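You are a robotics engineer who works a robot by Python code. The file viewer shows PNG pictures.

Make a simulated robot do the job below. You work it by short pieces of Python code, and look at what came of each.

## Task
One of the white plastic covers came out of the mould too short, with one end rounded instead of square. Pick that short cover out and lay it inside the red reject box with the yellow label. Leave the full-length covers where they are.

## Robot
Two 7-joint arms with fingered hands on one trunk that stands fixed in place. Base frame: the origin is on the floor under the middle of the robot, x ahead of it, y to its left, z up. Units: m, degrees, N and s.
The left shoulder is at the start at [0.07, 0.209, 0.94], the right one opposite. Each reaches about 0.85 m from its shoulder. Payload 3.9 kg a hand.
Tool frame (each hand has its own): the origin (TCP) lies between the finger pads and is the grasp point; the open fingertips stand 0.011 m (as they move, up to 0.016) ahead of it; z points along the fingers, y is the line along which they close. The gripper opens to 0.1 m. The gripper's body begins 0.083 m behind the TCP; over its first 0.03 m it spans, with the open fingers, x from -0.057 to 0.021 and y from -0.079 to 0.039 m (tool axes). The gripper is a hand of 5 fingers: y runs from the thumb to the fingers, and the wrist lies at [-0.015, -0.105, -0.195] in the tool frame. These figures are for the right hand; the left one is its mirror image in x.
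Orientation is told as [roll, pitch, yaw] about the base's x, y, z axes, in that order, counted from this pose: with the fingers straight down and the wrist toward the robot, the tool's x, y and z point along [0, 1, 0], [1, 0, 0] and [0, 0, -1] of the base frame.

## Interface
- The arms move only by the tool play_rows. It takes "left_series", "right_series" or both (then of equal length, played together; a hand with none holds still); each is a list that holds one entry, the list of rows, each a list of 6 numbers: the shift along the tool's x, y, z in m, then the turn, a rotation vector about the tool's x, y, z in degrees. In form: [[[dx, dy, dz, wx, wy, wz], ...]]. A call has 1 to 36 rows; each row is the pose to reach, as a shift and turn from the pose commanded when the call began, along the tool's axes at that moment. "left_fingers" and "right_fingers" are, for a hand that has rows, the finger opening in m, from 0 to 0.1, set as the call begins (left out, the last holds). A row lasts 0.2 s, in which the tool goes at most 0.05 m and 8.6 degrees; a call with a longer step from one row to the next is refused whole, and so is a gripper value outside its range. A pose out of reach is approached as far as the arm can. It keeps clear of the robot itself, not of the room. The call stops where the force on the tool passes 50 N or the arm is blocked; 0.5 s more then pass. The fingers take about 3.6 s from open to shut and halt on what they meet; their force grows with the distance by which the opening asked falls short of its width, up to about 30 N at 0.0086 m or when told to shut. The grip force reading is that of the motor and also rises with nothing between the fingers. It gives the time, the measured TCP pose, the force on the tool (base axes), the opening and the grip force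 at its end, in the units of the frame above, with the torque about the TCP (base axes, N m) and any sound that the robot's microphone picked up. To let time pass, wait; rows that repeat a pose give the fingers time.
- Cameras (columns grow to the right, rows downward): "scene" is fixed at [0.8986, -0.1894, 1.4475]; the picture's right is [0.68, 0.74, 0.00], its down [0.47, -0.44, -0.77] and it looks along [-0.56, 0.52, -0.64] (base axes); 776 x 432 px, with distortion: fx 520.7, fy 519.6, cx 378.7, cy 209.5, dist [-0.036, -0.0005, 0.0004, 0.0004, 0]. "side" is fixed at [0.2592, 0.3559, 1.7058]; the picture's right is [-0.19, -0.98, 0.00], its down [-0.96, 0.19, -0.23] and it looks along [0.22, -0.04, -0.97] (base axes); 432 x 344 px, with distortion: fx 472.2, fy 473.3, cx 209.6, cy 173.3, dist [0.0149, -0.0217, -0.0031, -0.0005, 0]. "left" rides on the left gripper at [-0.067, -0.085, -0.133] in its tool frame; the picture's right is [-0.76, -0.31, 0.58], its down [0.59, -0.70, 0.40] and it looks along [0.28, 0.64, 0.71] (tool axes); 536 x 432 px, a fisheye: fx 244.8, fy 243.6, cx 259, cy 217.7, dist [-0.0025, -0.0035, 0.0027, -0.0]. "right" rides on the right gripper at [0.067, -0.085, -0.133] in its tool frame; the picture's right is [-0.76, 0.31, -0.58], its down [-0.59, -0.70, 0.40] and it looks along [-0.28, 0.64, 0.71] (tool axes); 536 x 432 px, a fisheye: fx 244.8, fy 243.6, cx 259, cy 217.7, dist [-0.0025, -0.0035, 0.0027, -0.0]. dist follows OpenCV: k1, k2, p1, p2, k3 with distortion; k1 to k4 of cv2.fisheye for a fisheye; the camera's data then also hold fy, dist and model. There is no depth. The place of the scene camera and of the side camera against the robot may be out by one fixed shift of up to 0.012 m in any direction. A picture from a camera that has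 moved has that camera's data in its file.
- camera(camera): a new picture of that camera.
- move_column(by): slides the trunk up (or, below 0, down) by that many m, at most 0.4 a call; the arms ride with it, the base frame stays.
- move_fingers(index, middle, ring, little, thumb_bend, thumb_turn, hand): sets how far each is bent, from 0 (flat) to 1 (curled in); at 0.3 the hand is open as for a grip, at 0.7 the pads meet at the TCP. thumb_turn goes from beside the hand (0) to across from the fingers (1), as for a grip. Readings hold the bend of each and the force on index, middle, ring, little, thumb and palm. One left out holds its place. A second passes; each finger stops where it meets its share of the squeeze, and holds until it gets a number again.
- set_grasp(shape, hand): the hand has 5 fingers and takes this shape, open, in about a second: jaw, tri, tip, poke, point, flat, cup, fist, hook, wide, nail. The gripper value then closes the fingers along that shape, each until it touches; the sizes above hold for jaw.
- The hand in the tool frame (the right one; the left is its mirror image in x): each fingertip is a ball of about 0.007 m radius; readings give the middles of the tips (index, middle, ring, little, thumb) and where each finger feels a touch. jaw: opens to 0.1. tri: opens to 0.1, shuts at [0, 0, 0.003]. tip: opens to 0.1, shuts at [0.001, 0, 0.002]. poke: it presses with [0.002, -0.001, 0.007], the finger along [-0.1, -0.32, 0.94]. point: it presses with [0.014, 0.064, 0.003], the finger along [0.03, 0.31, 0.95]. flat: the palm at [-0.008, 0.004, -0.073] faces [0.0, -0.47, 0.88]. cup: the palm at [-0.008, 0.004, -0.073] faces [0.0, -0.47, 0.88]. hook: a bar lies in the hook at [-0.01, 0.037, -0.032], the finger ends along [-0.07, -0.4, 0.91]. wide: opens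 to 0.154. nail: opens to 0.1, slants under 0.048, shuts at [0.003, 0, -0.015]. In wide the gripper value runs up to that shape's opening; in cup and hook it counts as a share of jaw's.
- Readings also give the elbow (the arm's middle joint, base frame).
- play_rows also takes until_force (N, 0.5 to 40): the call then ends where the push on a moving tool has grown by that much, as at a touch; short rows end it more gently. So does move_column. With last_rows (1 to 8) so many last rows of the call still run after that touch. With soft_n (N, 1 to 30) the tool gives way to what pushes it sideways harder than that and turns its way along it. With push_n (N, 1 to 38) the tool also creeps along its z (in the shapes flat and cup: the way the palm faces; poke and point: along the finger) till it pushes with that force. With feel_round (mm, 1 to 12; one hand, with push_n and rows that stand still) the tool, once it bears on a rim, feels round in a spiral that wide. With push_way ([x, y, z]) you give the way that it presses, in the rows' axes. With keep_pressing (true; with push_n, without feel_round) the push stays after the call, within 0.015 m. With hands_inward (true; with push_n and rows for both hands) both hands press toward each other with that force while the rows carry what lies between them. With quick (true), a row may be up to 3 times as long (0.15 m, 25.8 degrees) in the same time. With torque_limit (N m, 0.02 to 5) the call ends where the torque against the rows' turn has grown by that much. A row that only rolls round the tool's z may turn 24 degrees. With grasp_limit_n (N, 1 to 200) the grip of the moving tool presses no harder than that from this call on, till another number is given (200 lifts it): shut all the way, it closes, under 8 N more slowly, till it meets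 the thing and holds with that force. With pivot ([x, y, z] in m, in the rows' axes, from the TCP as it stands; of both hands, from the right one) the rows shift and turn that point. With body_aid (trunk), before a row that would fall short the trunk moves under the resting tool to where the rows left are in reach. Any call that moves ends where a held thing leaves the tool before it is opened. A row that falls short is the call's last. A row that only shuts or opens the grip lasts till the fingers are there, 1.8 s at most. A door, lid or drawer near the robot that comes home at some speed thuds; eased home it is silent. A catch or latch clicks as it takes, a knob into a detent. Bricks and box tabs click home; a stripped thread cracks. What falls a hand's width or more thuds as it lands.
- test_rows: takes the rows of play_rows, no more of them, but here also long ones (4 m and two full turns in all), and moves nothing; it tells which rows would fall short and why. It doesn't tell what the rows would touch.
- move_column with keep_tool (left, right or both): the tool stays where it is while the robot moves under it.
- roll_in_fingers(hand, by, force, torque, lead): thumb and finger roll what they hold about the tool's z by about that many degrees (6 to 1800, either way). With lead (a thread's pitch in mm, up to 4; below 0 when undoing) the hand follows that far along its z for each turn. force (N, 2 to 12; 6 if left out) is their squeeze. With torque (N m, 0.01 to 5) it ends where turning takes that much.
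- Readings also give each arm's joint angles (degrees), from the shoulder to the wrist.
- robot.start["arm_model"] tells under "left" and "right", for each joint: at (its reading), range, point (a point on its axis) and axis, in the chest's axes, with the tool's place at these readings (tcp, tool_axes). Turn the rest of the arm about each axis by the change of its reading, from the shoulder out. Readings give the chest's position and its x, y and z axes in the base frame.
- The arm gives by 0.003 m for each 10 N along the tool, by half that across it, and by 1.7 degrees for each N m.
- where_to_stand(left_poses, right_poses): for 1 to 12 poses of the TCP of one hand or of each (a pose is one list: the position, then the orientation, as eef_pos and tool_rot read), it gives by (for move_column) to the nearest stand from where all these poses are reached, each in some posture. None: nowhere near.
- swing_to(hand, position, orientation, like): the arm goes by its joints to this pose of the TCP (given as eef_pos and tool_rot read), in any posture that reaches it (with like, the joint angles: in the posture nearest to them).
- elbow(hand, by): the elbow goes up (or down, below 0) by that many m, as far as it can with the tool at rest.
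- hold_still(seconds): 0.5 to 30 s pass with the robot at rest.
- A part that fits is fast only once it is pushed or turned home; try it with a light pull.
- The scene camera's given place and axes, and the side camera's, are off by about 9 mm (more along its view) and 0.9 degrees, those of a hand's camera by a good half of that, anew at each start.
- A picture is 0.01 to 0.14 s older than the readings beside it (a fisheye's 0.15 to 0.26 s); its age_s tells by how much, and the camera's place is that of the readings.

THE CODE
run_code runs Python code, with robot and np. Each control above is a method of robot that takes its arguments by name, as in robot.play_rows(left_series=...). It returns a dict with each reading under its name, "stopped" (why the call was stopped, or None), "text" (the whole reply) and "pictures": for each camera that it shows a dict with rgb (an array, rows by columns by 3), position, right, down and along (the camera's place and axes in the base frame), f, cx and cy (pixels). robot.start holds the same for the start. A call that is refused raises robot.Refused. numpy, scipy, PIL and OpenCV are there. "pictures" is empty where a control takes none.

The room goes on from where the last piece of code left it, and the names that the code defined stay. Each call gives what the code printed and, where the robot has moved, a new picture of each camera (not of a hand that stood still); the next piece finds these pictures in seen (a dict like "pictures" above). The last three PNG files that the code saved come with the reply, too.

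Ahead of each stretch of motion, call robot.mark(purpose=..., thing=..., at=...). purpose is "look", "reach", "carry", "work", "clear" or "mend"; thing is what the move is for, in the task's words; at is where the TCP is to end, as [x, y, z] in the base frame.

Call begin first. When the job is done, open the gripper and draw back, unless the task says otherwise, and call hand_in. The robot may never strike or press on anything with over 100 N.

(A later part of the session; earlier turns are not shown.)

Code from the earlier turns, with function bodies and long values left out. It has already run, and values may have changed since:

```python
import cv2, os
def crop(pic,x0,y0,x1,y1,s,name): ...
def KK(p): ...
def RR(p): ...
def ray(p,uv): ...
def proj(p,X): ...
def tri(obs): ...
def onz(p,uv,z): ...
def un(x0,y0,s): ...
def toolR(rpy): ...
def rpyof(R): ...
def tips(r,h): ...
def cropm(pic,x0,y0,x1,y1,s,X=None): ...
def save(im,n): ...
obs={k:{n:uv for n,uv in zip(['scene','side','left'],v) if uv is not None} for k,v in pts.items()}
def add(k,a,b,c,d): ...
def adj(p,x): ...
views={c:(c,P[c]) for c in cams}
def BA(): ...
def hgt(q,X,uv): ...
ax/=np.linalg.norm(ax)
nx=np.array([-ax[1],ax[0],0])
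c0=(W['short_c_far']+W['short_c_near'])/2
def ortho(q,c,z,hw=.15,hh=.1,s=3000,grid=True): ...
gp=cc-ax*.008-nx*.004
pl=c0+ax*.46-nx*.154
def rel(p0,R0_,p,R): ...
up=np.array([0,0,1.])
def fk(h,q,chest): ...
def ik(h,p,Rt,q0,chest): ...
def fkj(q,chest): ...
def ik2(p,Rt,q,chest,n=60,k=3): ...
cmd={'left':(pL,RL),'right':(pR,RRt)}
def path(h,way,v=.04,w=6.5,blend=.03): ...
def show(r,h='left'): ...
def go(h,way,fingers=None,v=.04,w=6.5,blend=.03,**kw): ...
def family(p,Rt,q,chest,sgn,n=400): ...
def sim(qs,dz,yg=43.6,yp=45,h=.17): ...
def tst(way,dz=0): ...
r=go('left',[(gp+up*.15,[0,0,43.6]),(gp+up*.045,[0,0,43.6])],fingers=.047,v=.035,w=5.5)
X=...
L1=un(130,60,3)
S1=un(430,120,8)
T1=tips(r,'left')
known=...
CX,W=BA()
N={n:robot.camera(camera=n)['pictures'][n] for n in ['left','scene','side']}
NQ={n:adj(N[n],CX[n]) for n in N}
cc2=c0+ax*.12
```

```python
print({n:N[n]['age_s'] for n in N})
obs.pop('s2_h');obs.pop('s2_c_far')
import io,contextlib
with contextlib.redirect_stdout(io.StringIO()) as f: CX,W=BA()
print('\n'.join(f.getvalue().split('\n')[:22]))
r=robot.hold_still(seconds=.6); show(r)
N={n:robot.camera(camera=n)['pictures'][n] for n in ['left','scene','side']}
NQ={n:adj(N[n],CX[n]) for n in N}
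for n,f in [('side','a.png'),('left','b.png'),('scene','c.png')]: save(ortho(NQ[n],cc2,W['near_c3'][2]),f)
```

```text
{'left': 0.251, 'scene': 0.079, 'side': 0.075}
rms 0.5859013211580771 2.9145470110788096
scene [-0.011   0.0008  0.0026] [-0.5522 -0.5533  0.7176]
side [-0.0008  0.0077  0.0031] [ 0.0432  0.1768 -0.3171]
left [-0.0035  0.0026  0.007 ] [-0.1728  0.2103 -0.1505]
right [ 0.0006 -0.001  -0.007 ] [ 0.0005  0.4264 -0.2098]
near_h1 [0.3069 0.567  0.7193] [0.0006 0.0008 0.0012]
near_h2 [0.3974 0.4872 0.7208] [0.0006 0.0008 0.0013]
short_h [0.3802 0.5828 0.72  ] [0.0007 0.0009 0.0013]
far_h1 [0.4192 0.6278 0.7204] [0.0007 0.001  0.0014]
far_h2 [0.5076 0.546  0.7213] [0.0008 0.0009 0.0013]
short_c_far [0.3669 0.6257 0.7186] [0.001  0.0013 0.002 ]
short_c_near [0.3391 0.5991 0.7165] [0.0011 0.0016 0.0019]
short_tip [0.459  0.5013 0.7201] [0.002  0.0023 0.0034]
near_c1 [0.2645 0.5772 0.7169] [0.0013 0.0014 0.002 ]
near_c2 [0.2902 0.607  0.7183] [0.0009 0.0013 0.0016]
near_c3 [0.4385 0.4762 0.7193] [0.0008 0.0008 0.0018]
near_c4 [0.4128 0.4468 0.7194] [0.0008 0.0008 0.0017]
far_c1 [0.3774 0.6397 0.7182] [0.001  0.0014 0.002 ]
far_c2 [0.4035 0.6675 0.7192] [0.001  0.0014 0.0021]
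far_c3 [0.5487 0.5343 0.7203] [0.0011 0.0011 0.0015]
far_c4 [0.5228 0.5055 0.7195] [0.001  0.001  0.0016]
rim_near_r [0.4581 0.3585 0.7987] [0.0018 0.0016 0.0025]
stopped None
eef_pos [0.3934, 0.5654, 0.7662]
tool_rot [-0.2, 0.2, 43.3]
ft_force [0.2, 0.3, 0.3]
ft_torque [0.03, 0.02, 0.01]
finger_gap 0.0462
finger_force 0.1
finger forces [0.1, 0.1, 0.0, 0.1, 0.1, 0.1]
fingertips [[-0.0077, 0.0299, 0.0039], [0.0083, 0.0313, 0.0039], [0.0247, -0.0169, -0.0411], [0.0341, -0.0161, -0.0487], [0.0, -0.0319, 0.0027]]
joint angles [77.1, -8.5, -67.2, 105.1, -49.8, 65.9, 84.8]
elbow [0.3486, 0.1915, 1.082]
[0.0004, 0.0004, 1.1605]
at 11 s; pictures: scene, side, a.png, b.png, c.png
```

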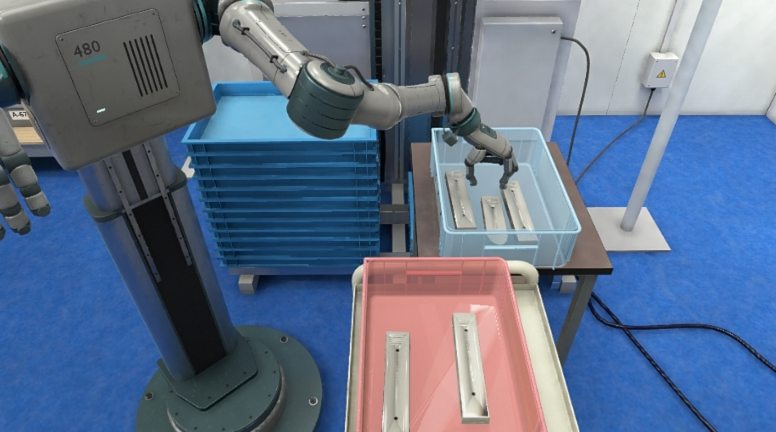

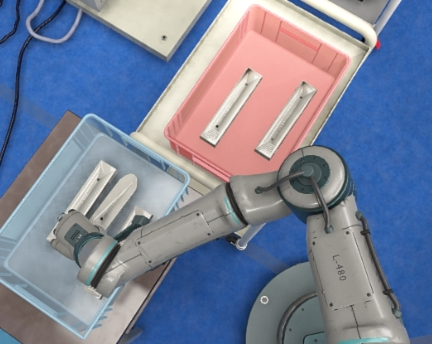

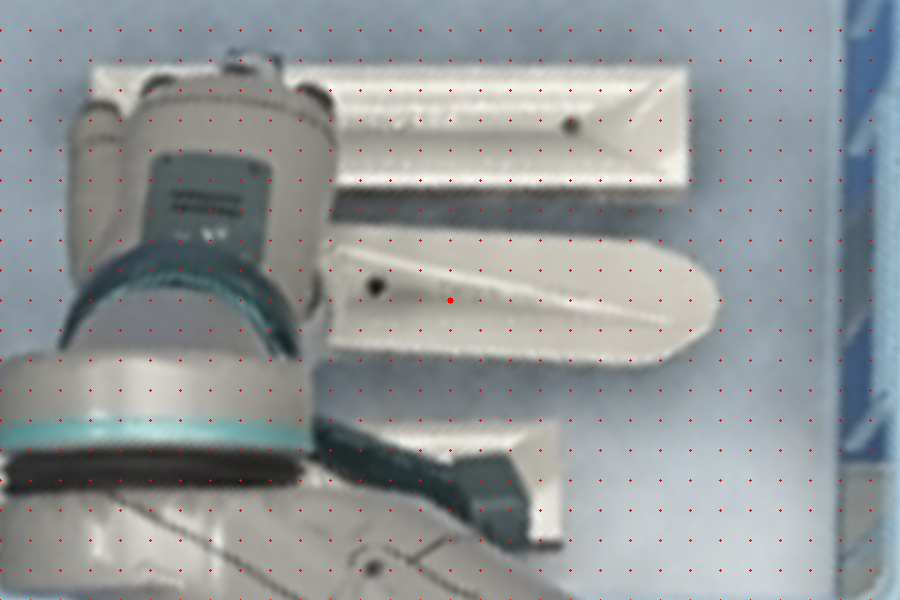

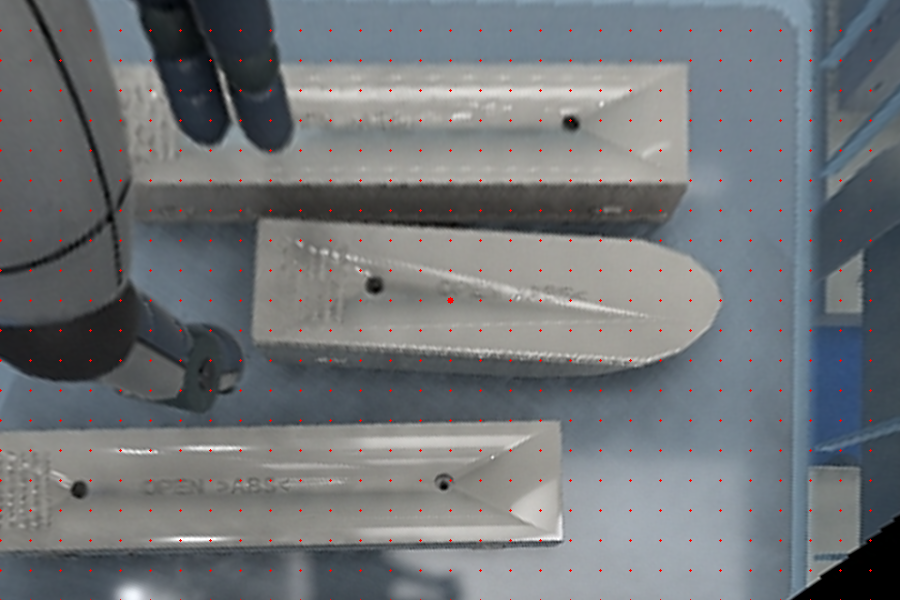

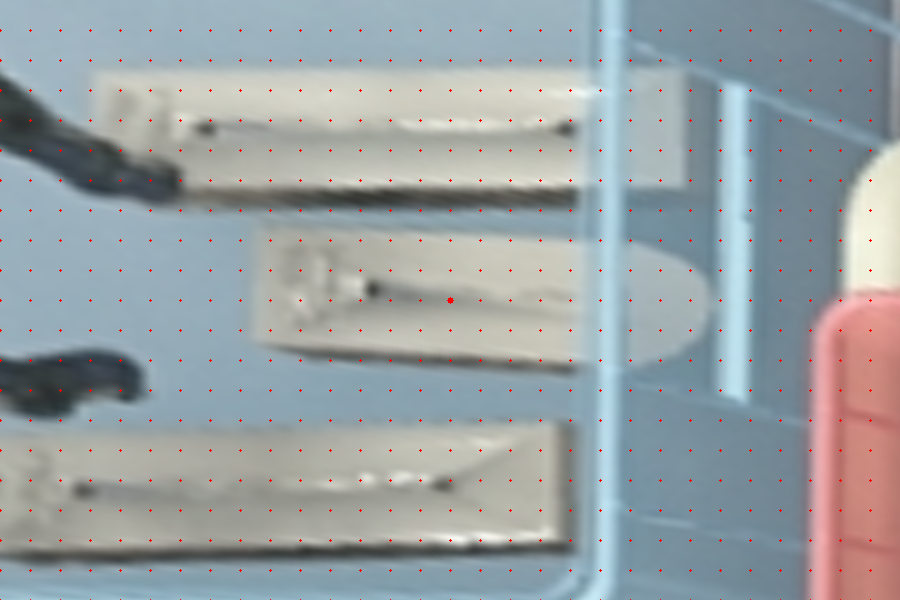

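```python
gp2=cc2+ax*.014+nx*.0007; gp2[2]=.717
def sync(r,h='left'): cmd[h]=(np.array(r[h+'_eef_pos']),toolR(r[h+'_tool_rot']))
sync(r)
robot.mark(purpose='reach',thing='short cover',at=[float(x) for x in gp2])
r=go('left',[(gp2+up*.04-ax*.006,[0,0,44.6]),(gp2+up*.021,[0,0,44.6])],fingers=.043,v=.015,blend=.008); show(r)
def an(X): return np.c_[(np.atleast_2d(X)-cc2)@ax,(np.atleast_2d(X)-cc2)@nx,np.atleast_2d(X)[:,2]]
print(an(gp2),an(r['left_eef_pos']),an(tips(r,'left')))
def look():
    N={n:robot.camera(camera=n)['pictures'][n] for n in ['left','scene','side']}
    return {n:adj(N[n],CX[n]) for n in N}
NQ=look()
Tt=tips(r,'left')[[0,1,4]];Tz=Tt.copy();Tz[:,2]=.7193
im=ortho(NQ['left'],cc2,.7193,grid=False)
for a,b,_ in an(Tt): cv2.circle(im,(int(450+a*3000),int(300-b*3000)),21,(255,0,0),1)
save(im,'a.png'); save(cropm(NQ['scene'],450,160,540,250,10,np.r_[Tt,Tz]),'b.png')
```

```text
stopped None
eef_pos [0.4509, 0.5249, 0.7355]
tool_rot [0.3, -0.2, 44.8]
ft_force [-0.1, 0.1, -0.8]
ft_torque [0.0, -0.03, 0.01]
finger_gap 0.0422
finger_force 0.1
finger forces [0.0, 0.0, 0.1, 0.1, 0.0, 0.1]
fingertips [[-0.008, 0.0274, 0.0039], [0.0081, 0.0279, 0.0044], [0.0228, -0.0169, -0.0407], [0.0332, -0.0156, -0.0479], [-0.0001, -0.0284, 0.0028]]
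joint angles [80.5, -13.7, -61.2, 99.5, -45.5, 49.0, 93.1]
elbow [0.3527, 0.1628, 1.0963]
[0.0005, 0.0005, 1.1604]
[[0.014  0.0007 0.717 ]] [[0.0125 0.0031 0.7355]] [[ 0.0218  0.0301  0.7317]
 [ 0.0057  0.0314  0.7312]
 [-0.0109 -0.0128  0.7763]
 [-0.0212 -0.011   0.7835]
 [ 0.0112 -0.0252  0.7326]]
at 13 s; pictures: scene, left, side, a.png, b.png
```

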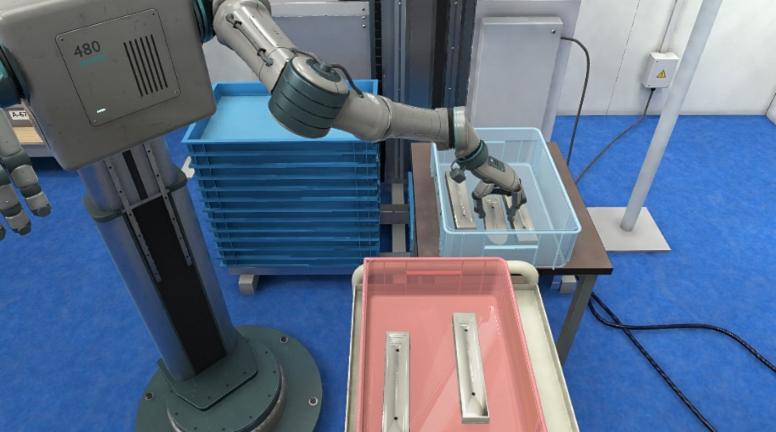

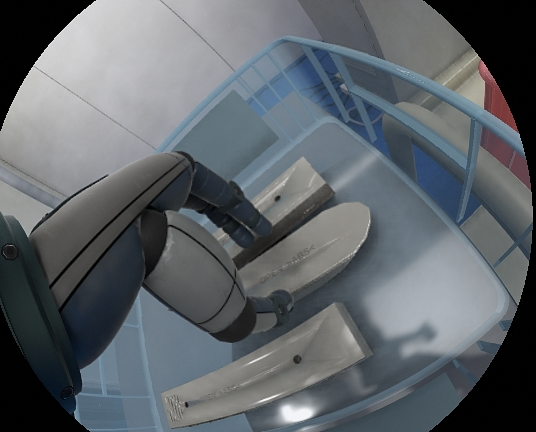

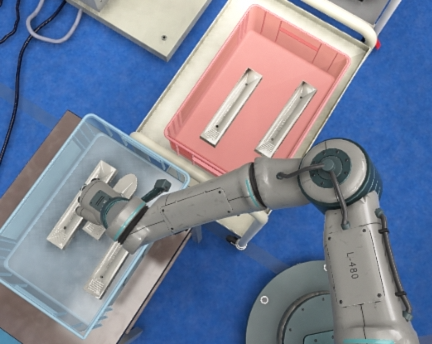

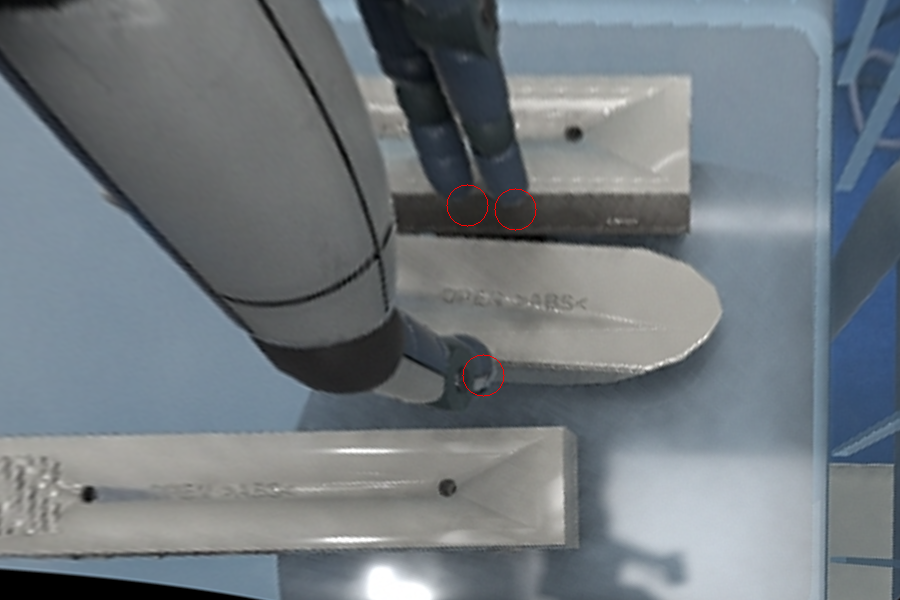

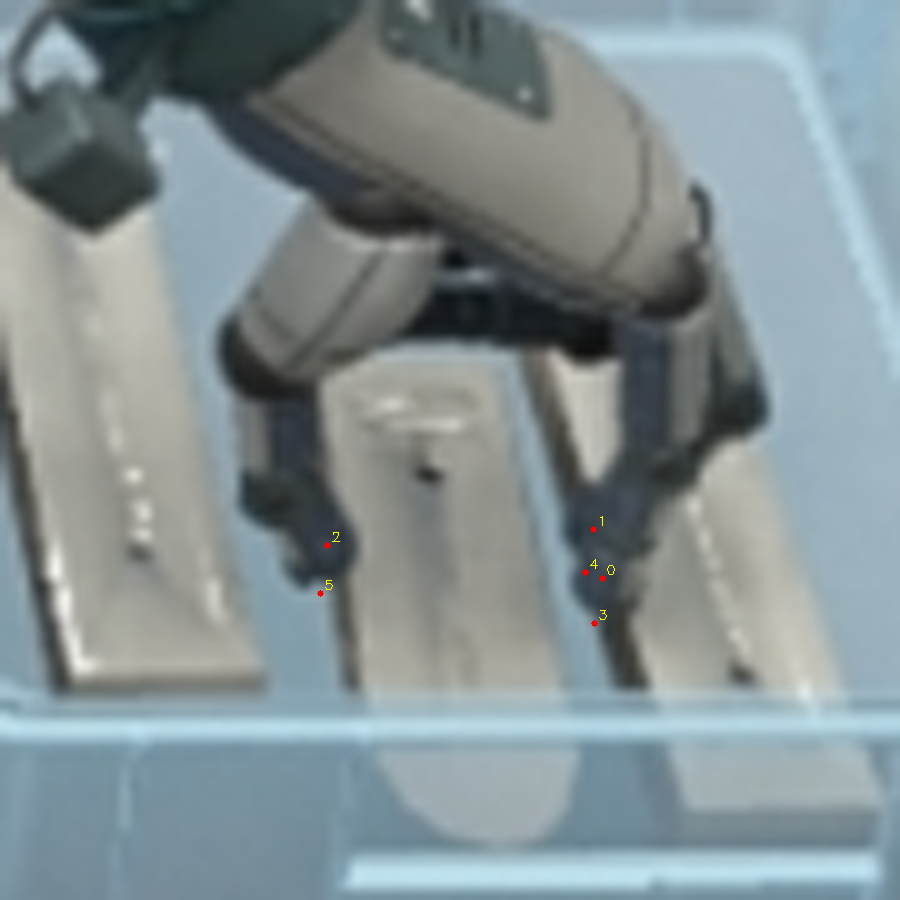

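```python
sync(r)
p=np.array(r['left_eef_pos']); g=p-nx*.002; g[2]=.717
r=go('left',[(g+up*.013,[0,0,44.6]),(g,[0,0,44.6])],v=.005,blend=.002,until_force=4); show(r)
print(an(r['left_eef_pos']),an(tips(r,'left')))
NQ=look()
save(cropm(NQ['left'],170,130,420,400,4),'a.png'); save(cropm(NQ['scene'],450,160,540,250,10),'b.png')
```

```text
stopped None
eef_pos [0.4508, 0.524, 0.7199]
tool_rot [-0.1, 0.2, 45.0]
ft_force [-0.2, -0.7, 0.2]
ft_torque [0.0, -0.01, 0.0]
finger_gap 0.0422
finger_force 0.0
finger forces [0.0, 0.2, 0.0, 0.0, 0.1, 0.0]
fingertips [[-0.008, 0.0274, 0.0039], [0.0081, 0.0279, 0.0044], [0.0228, -0.0169, -0.0407], [0.0332, -0.0156, -0.0479], [-0.0001, -0.0284, 0.0028]]
joint angles [78.6, -12.5, -60.2, 97.3, -43.7, 48.5, 92.5]
elbow [0.3472, 0.172, 1.0897]
[0.0003, 0.0004, 1.1604]
[[0.013  0.0024 0.7199]] [[ 0.0222  0.0294  0.7159]
 [ 0.0062  0.0306  0.7154]
 [-0.0106 -0.0133  0.7606]
 [-0.0209 -0.0115  0.7678]
 [ 0.0119 -0.026   0.7172]]
at 15 s; pictures: scene, left, side, a.png, b.png
```

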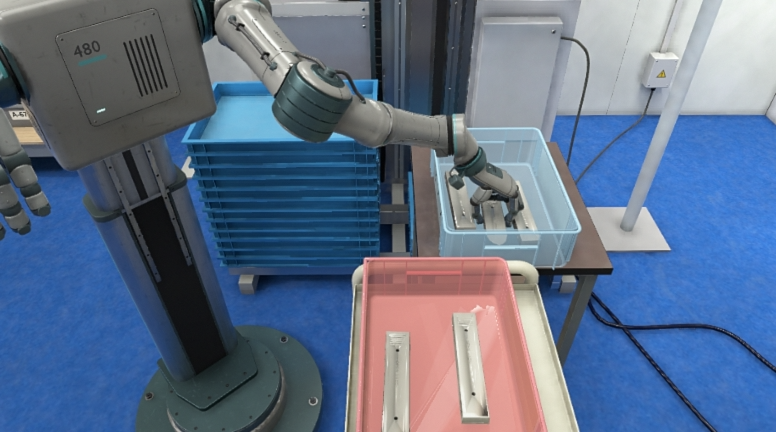

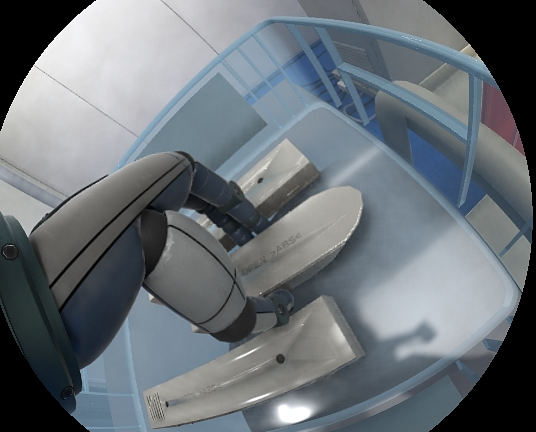

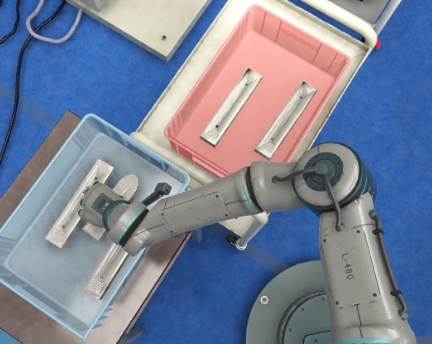

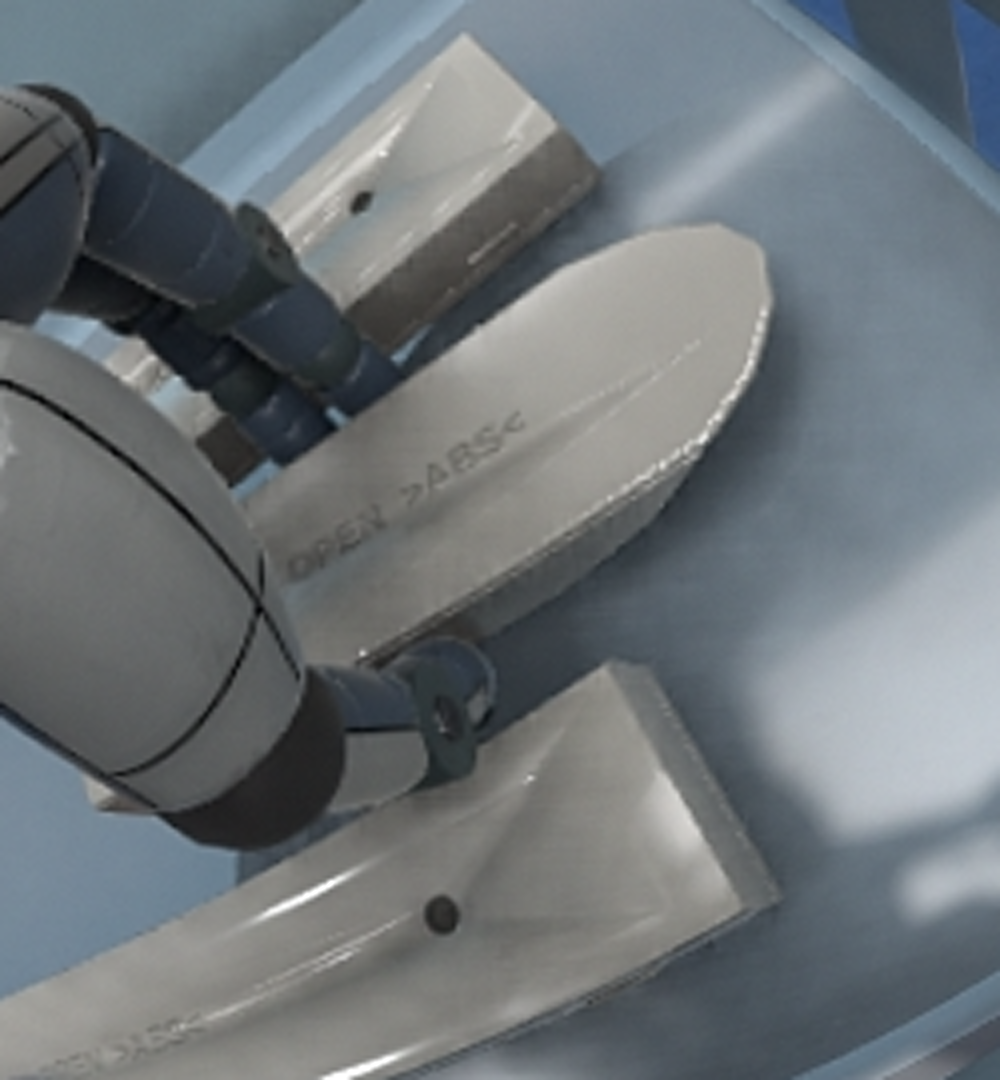

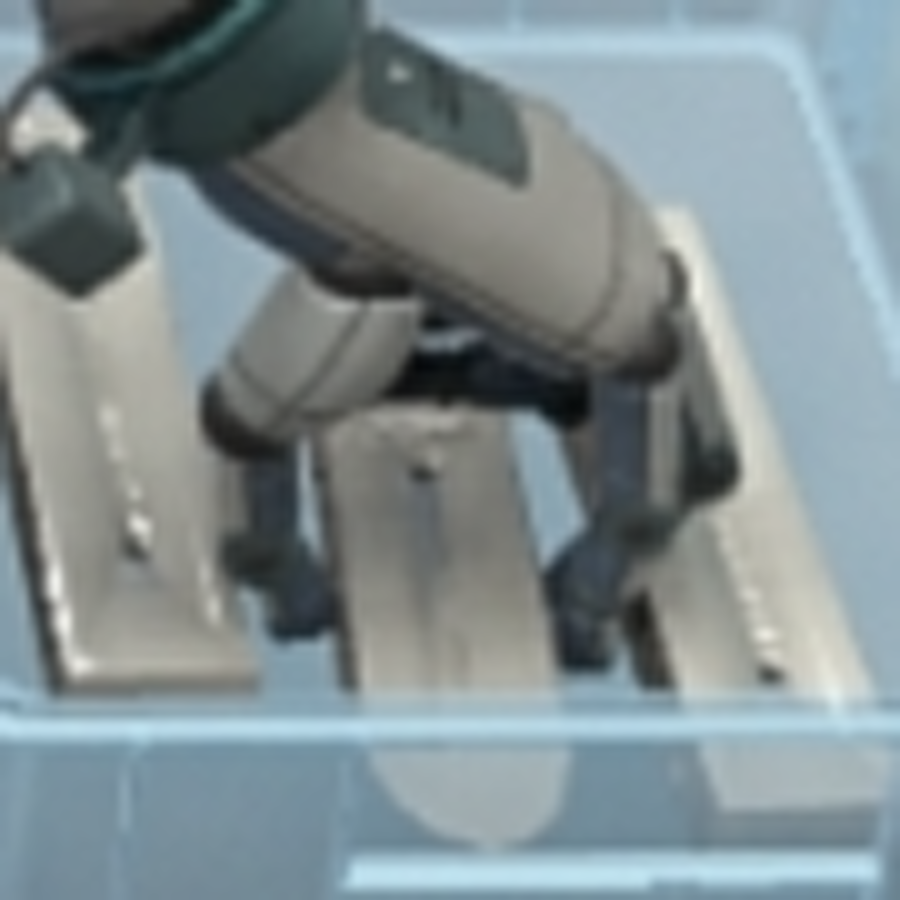

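```python
r=robot.play_rows(left_series=[[[0,0,.0017,0,0,0],[0,0,.0033,0,0,0]]],until_force=4)
print(r['stopped'],r['left_eef_pos'],r['left_ft_force'])
r=robot.play_rows(left_series=[[[0,0,0,0,0,0]]],left_fingers=0.0,grasp_limit_n=12); show(r)
rg=r
print(an(r['left_eef_pos']),an(tips(r,'left')))
NQ=look(); NG=NQ
save(cropm(NQ['left'],170,130,420,400,4),'a.png'); save(cropm(NQ['scene'],450,160,540,250,10),'b.png');save(ortho(NQ['left'],cc2,.7193),'c.png')
```

```text
None [0.4489, 0.5231, 0.7159] [-0.2, 0.1, 1.8]
stopped None
eef_pos [0.449, 0.5231, 0.716]
tool_rot [-0.1, 0.3, 45.0]
ft_force [-1.0, -0.8, 2.6]
ft_torque [-0.05, 0.07, -0.05]
finger_gap 0.0346
finger_force 11.8
finger forces [6.7, 3.9, 0.1, 0.1, 13.1, 0.0]
fingertips [[-0.0083, 0.0235, 0.0039], [0.0088, 0.0234, 0.0036], [0.0225, -0.0191, -0.0471], [0.0314, -0.0178, -0.0564], [-0.0001, -0.0284, 0.0028]]
joint angles [78.3, -12.2, -60.0, 96.7, -43.5, 48.2, 92.5]
elbow [0.3481, 0.1728, 1.0864]
[0.0001, 0.0, 1.1605]
[[0.0123 0.0005 0.716 ]] [[ 0.0217  0.0236  0.712 ]
 [ 0.0046  0.0243  0.7123]
 [-0.0111 -0.0173  0.7632]
 [-0.0199 -0.0156  0.7724]
 [ 0.0111 -0.0279  0.7133]]
at 17 s; pictures: scene, left, side, a.png, b.png, c.png
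```

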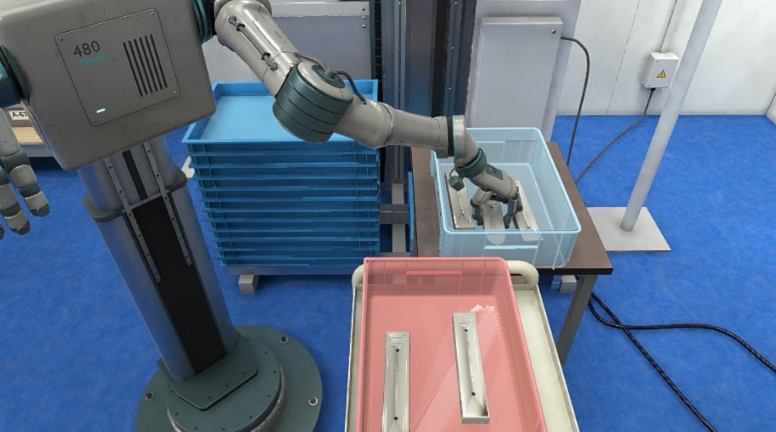

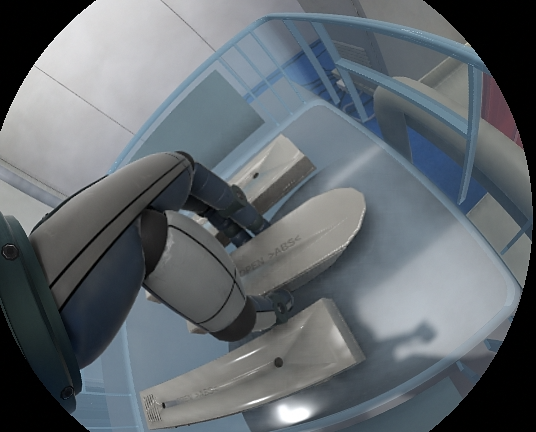

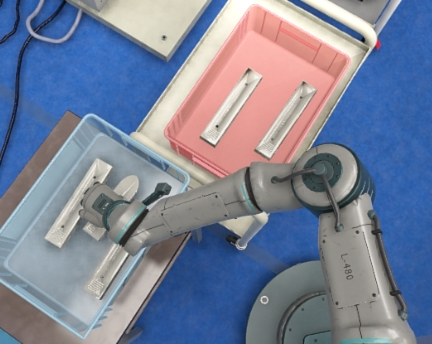

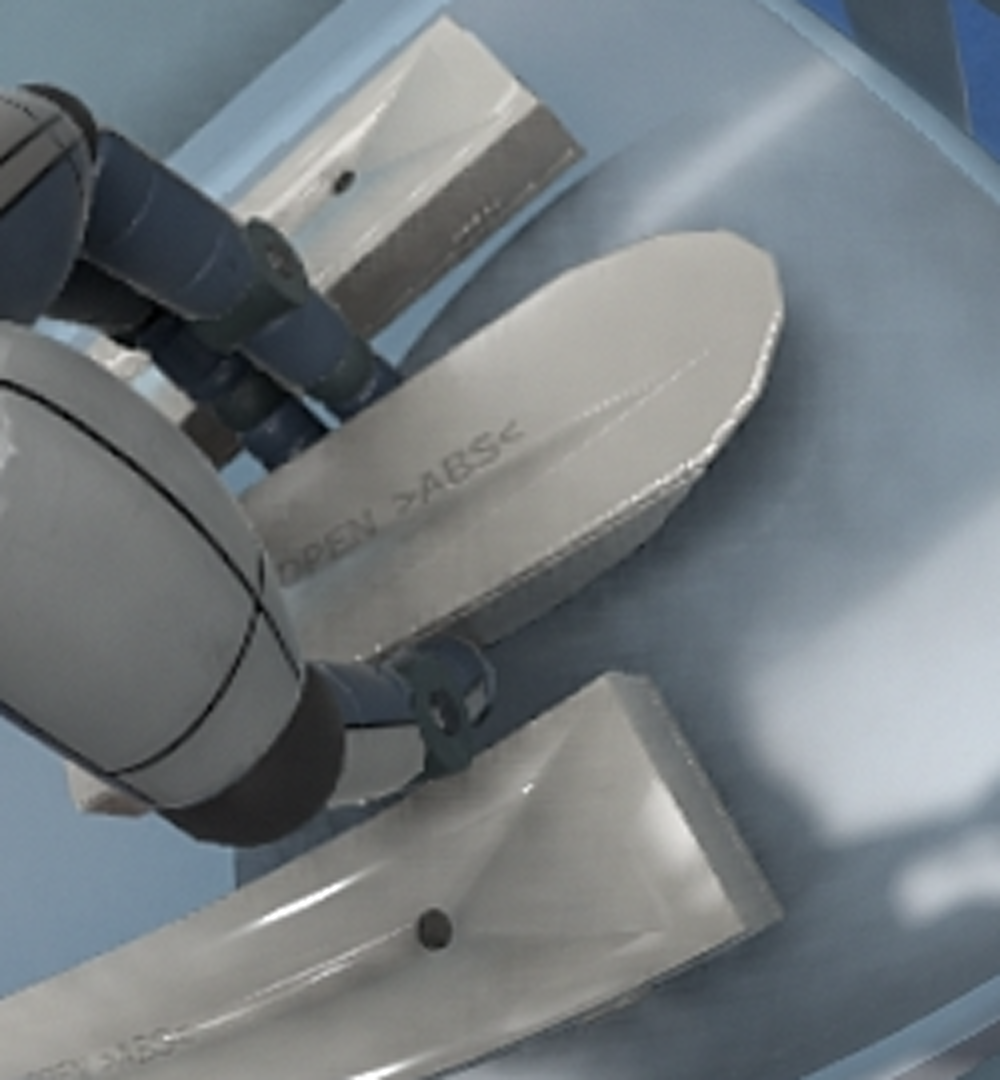

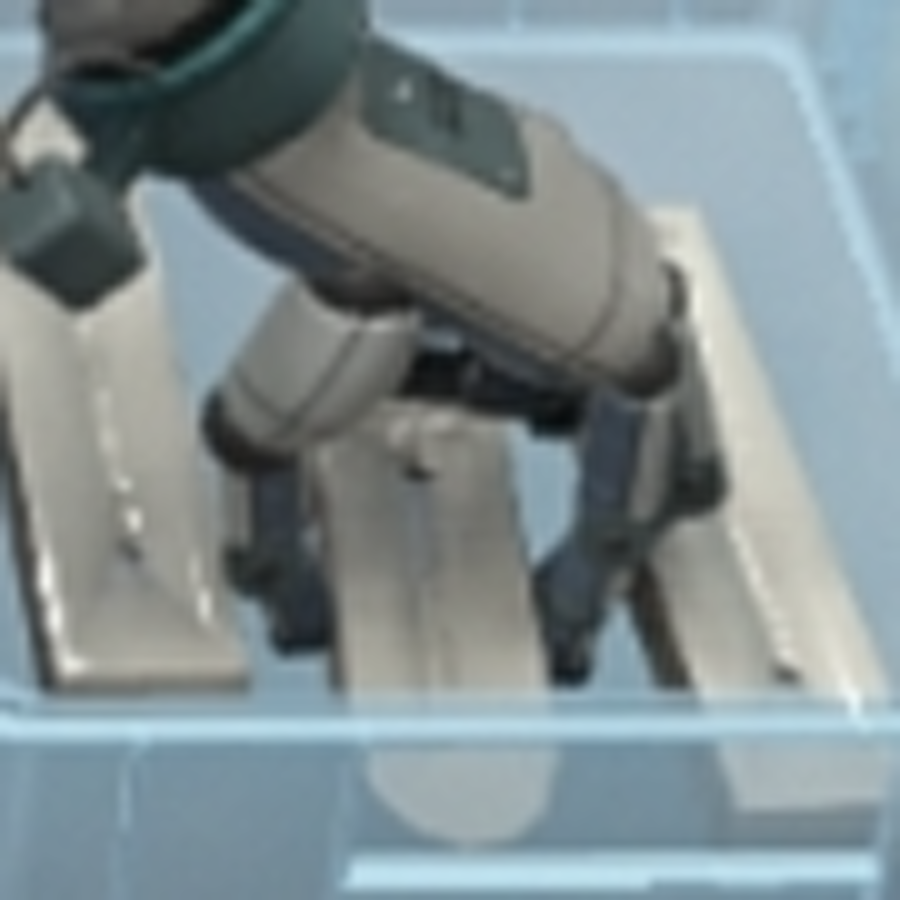

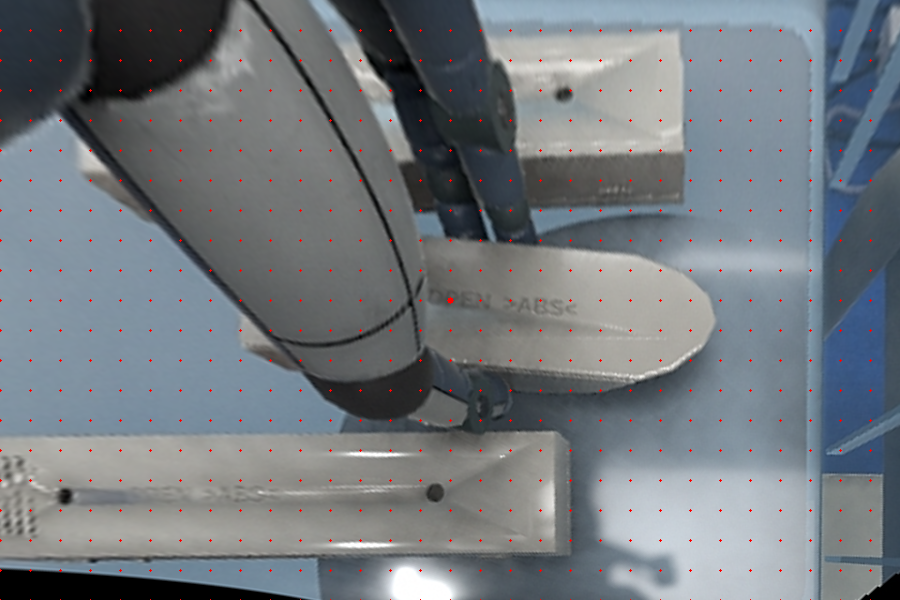

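```python
sync(rg); g=np.array(rg['left_eef_pos'])
pl2=pl+np.array([.711,.703,0])*.0013; pl2[2]=.698
def carry(out,ym):
    mid=(g+pl2)/2+np.array([.92,.38,0])*out; mid[2]=.86
    return [(g+up*.14,[0,0,45]),(mid,[0,0,ym]),(pl2+up*.15,[0,0,46]),(pl2+up*.04,[0,0,46])]
for out in [0,.03,.06,.09]:
    for ym in [45,55]:
        rows,ps=path('left',carry(out,ym),v=.025,blend=.025)
        print(out,ym,len(rows),robot.test_rows(left_series=[rows])['text'].split('\n')[0][:150])
print(an(path('left',carry(.06,45),v=.025,blend=.025)[1]))
```

```text
0 45 34 every row is in reach
0 55 34 every row is in reach
0.03 45 34 every row is in reach
0.03 55 34 every row is in reach
0.06 45 35 every row is in reach
0.06 55 35 every row is in reach
0.09 45 36 every row is in reach
0.09 55 36 every row is in reach
[[ 0.0123  0.0005  0.7177]
 [ 0.0123  0.0005  0.7229]
 [ 0.0123  0.0005  0.7313]
 [ 0.0123  0.0005  0.7428]
 [ 0.0123  0.0005  0.7572]
 [ 0.0123  0.0005  0.7741]
 [ 0.0123  0.0005  0.7931]
 [ 0.0128  0.0005  0.8135]
 [ 0.0153  0.0002  0.833 ]
 [ 0.0237 -0.0008  0.8476]
 [ 0.0399 -0.0028  0.8546]
 [ 0.0611 -0.0053  0.8568]
 [ 0.0837 -0.008   0.8575]
 [ 0.1066 -0.0107  0.858 ]
 [ 0.1295 -0.0135  0.8585]
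 [ 0.1523 -0.0163  0.8589]
 [ 0.1748 -0.02    0.8593]
 [ 0.196  -0.0264  0.8592]
 [ 0.215  -0.0373  0.8585]
 [ 0.2325 -0.0516  0.8573]
 [ 0.2493 -0.0671  0.8559]
 [ 0.2661 -0.0829  0.8544]
 [ 0.2828 -0.0987  0.853 ]
 [ 0.2995 -0.1144  0.8514]
 [ 0.3155 -0.1295  0.849 ]
 [ 0.3286 -0.1419  0.8432]
 [ 0.3364 -0.1492  0.8311]
 [ 0.3393 -0.1519  0.8141]
 [ 0.3399 -0.1526  0.7959]
 [ 0.34   -0.1527  0.7792]
 [ 0.3401 -0.1527  0.7648]
 [ 0.3401 -0.1527  0.7533]
 [ 0.3401 -0.1527  0.7449]
 [ 0.3401 -0.1527  0.7397]
 [ 0.3401 -0.1527  0.738 ]]
at 17 s; pictures: scene, side
```

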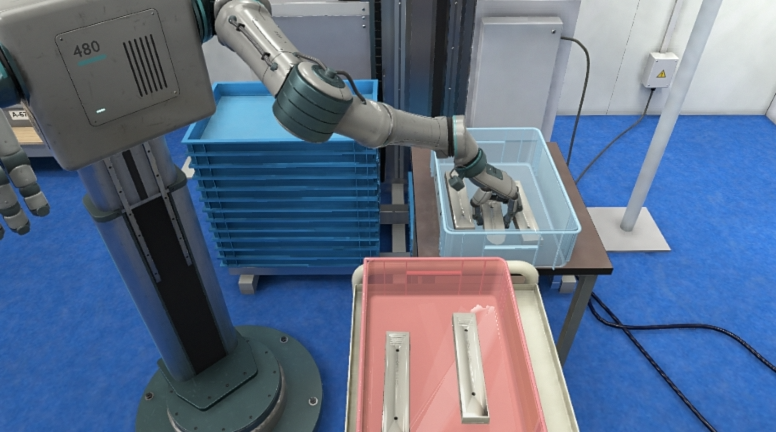

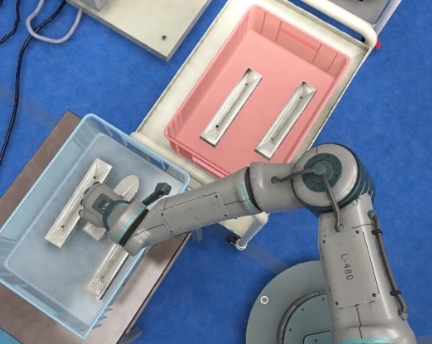

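```python
robot.mark(purpose='carry',thing='short cover',at=[float(x) for x in pl2])
r=go('left',carry(.035,45),v=.025,blend=.025); show(r)
NQ=look()
Tt=tips(r,'left')[[0,1,4]];Tz=Tt.copy();Tz[:,2]=.701
im=ortho(NQ['left'],pl2,.701,grid=False)
for X in Tt: cv2.circle(im,(int(450+(X-pl2)@ax*3000),int(300-(X-pl2)@nx*3000)),21,(255,0,0),1)
save(im,'a.png'); save(cropm(NQ['scene'],350,250,540,432,5,np.r_[Tt,Tz]),'b.png')
save(ortho(NQ['left'],pl2,r['left_eef_pos'][2]+.0035),'c.png')
```

```text
stopped None
eef_pos [0.5866, 0.1883, 0.7371]
tool_rot [0.0, -0.2, 45.9]
ft_force [-0.6, 0.5, -0.8]
ft_torque [-0.01, 0.02, 0.02]
finger_gap 0.0358
finger_force 11.7
finger forces [8.0, 4.4, 0.0, 0.0, 12.6, 0.1]
fingertips [[-0.0091, 0.0232, 0.0036], [0.0087, 0.0241, 0.0041], [0.023, -0.0202, -0.0556], [0.0323, -0.0171, -0.0624], [-0.0001, -0.0283, 0.0029]]
joint angles [110.0, -10.6, 3.8, 86.6, -80.0, -35.4, 148.9]
elbow [0.3465, 0.1557, 1.2289]
[0.0004, 0.0005, 1.1607]
at 24 s; pictures: scene, left, side, a.png, b.png, c.png
```

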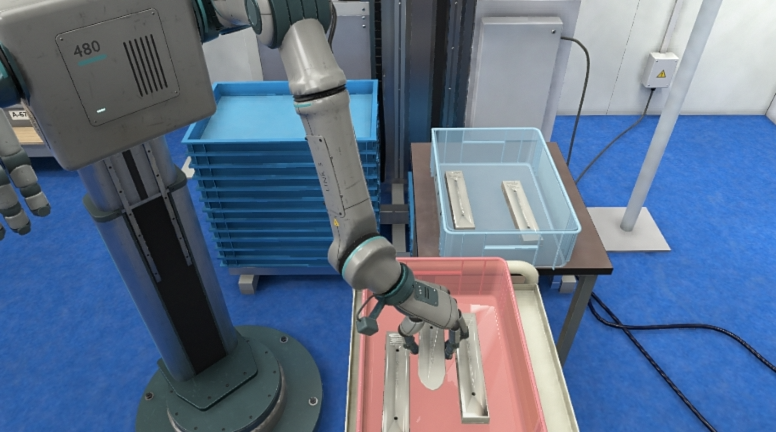

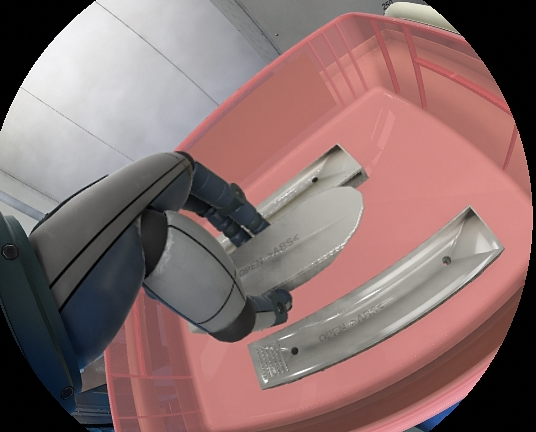

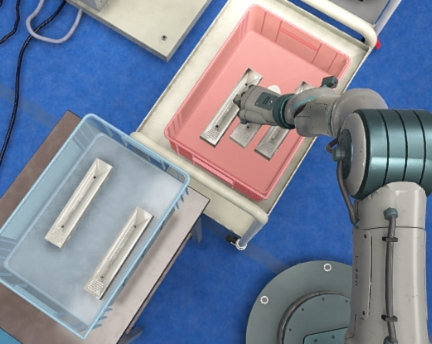

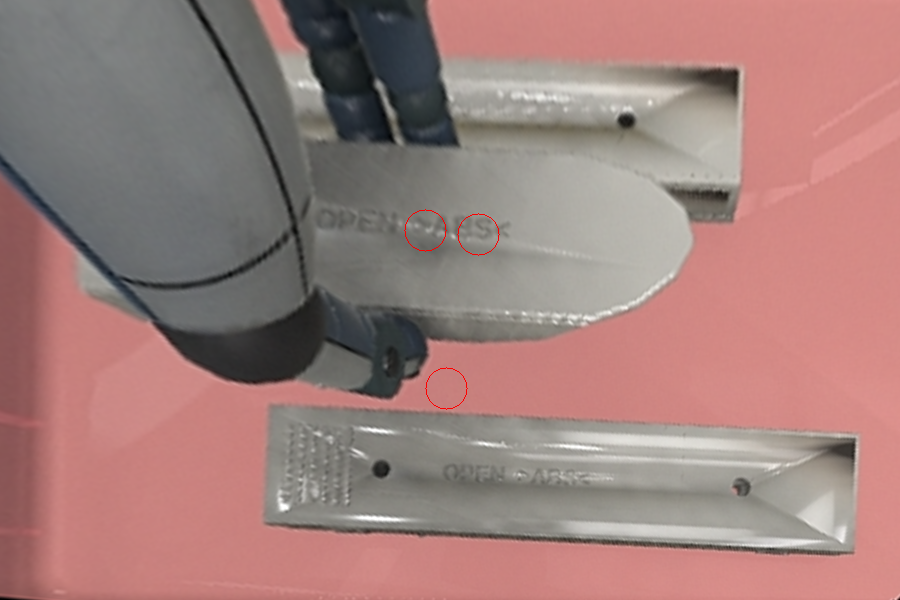

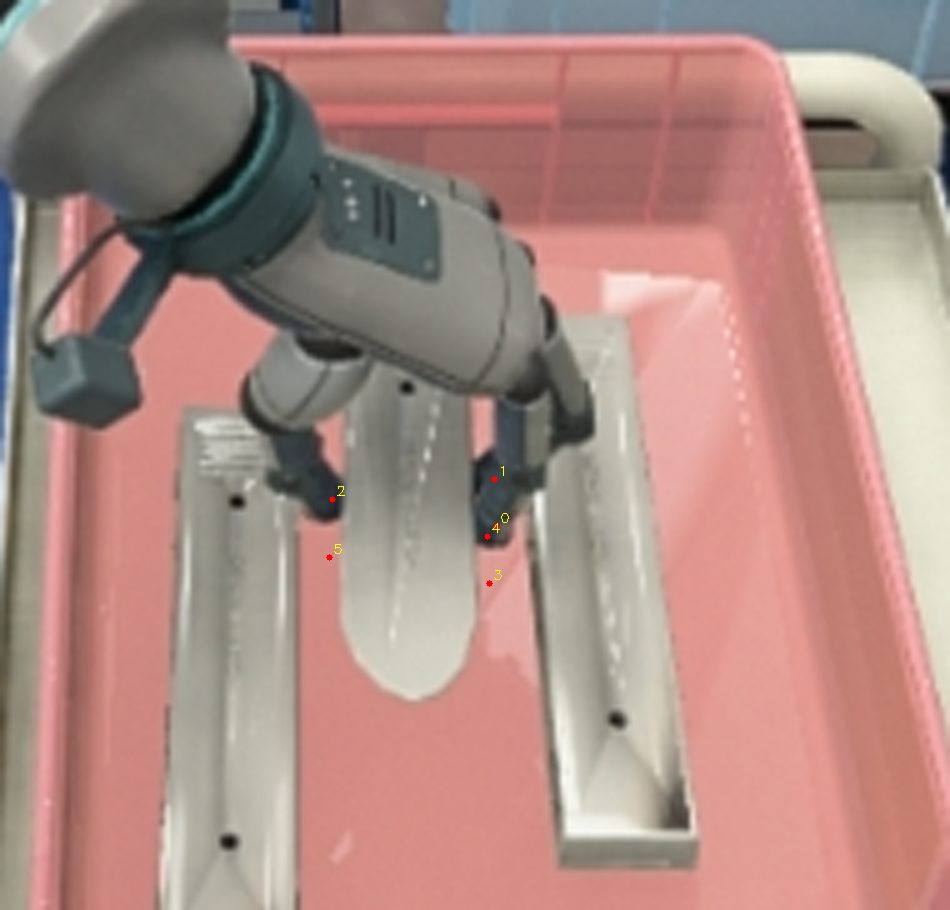

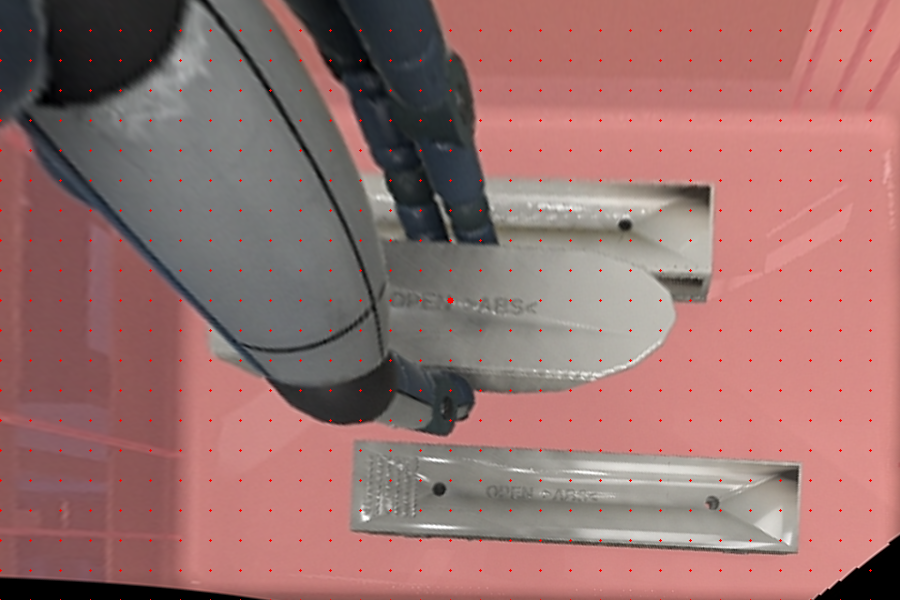

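```python
sync(r); p=np.array(r['left_eef_pos'])+nx*.003
a=p.copy();a[2]=.722;b=p.copy();b[2]=.692
r=go('left',[(a,[0,0,46]),(b,[0,0,46])],v=.004,blend=.003,until_force=3); show(r)
NQ=look()
save(cropm(NQ['left'],170,130,520,410,3),'a.png'); save(cropm(NQ['scene'],370,290,500,432,7),'b.png')
```

```text
stopped stopped in row 15 (left hand): the force on the tool changed by as much as was asked; the commanded pose now lies on the row's line, as far along as the tool got
eef_pos [0.5878, 0.1915, 0.6976]
tool_rot [0.0, -0.2, 45.9]
ft_force [0.8, 0.1, 0.5]
ft_torque [-0.01, 0.0, -0.06]
finger_gap 0.0344
finger_force 11.9
finger forces [7.6, 4.6, 0.0, 0.0, 12.7, 0.0]
fingertips [[-0.0076, 0.0228, 0.005], [0.0087, 0.0241, 0.0041], [0.023, -0.0202, -0.0556], [0.0323, -0.0171, -0.0624], [-0.0008, -0.0283, 0.0029]]
joint angles [102.6, -11.5, 1.3, 80.3, -81.3, -34.2, 150.5]
elbow [0.3532, 0.1544, 1.191]
[0.0004, 0.0003, 1.1606]
at 27 s; pictures: scene, left, side, a.png, b.png
```

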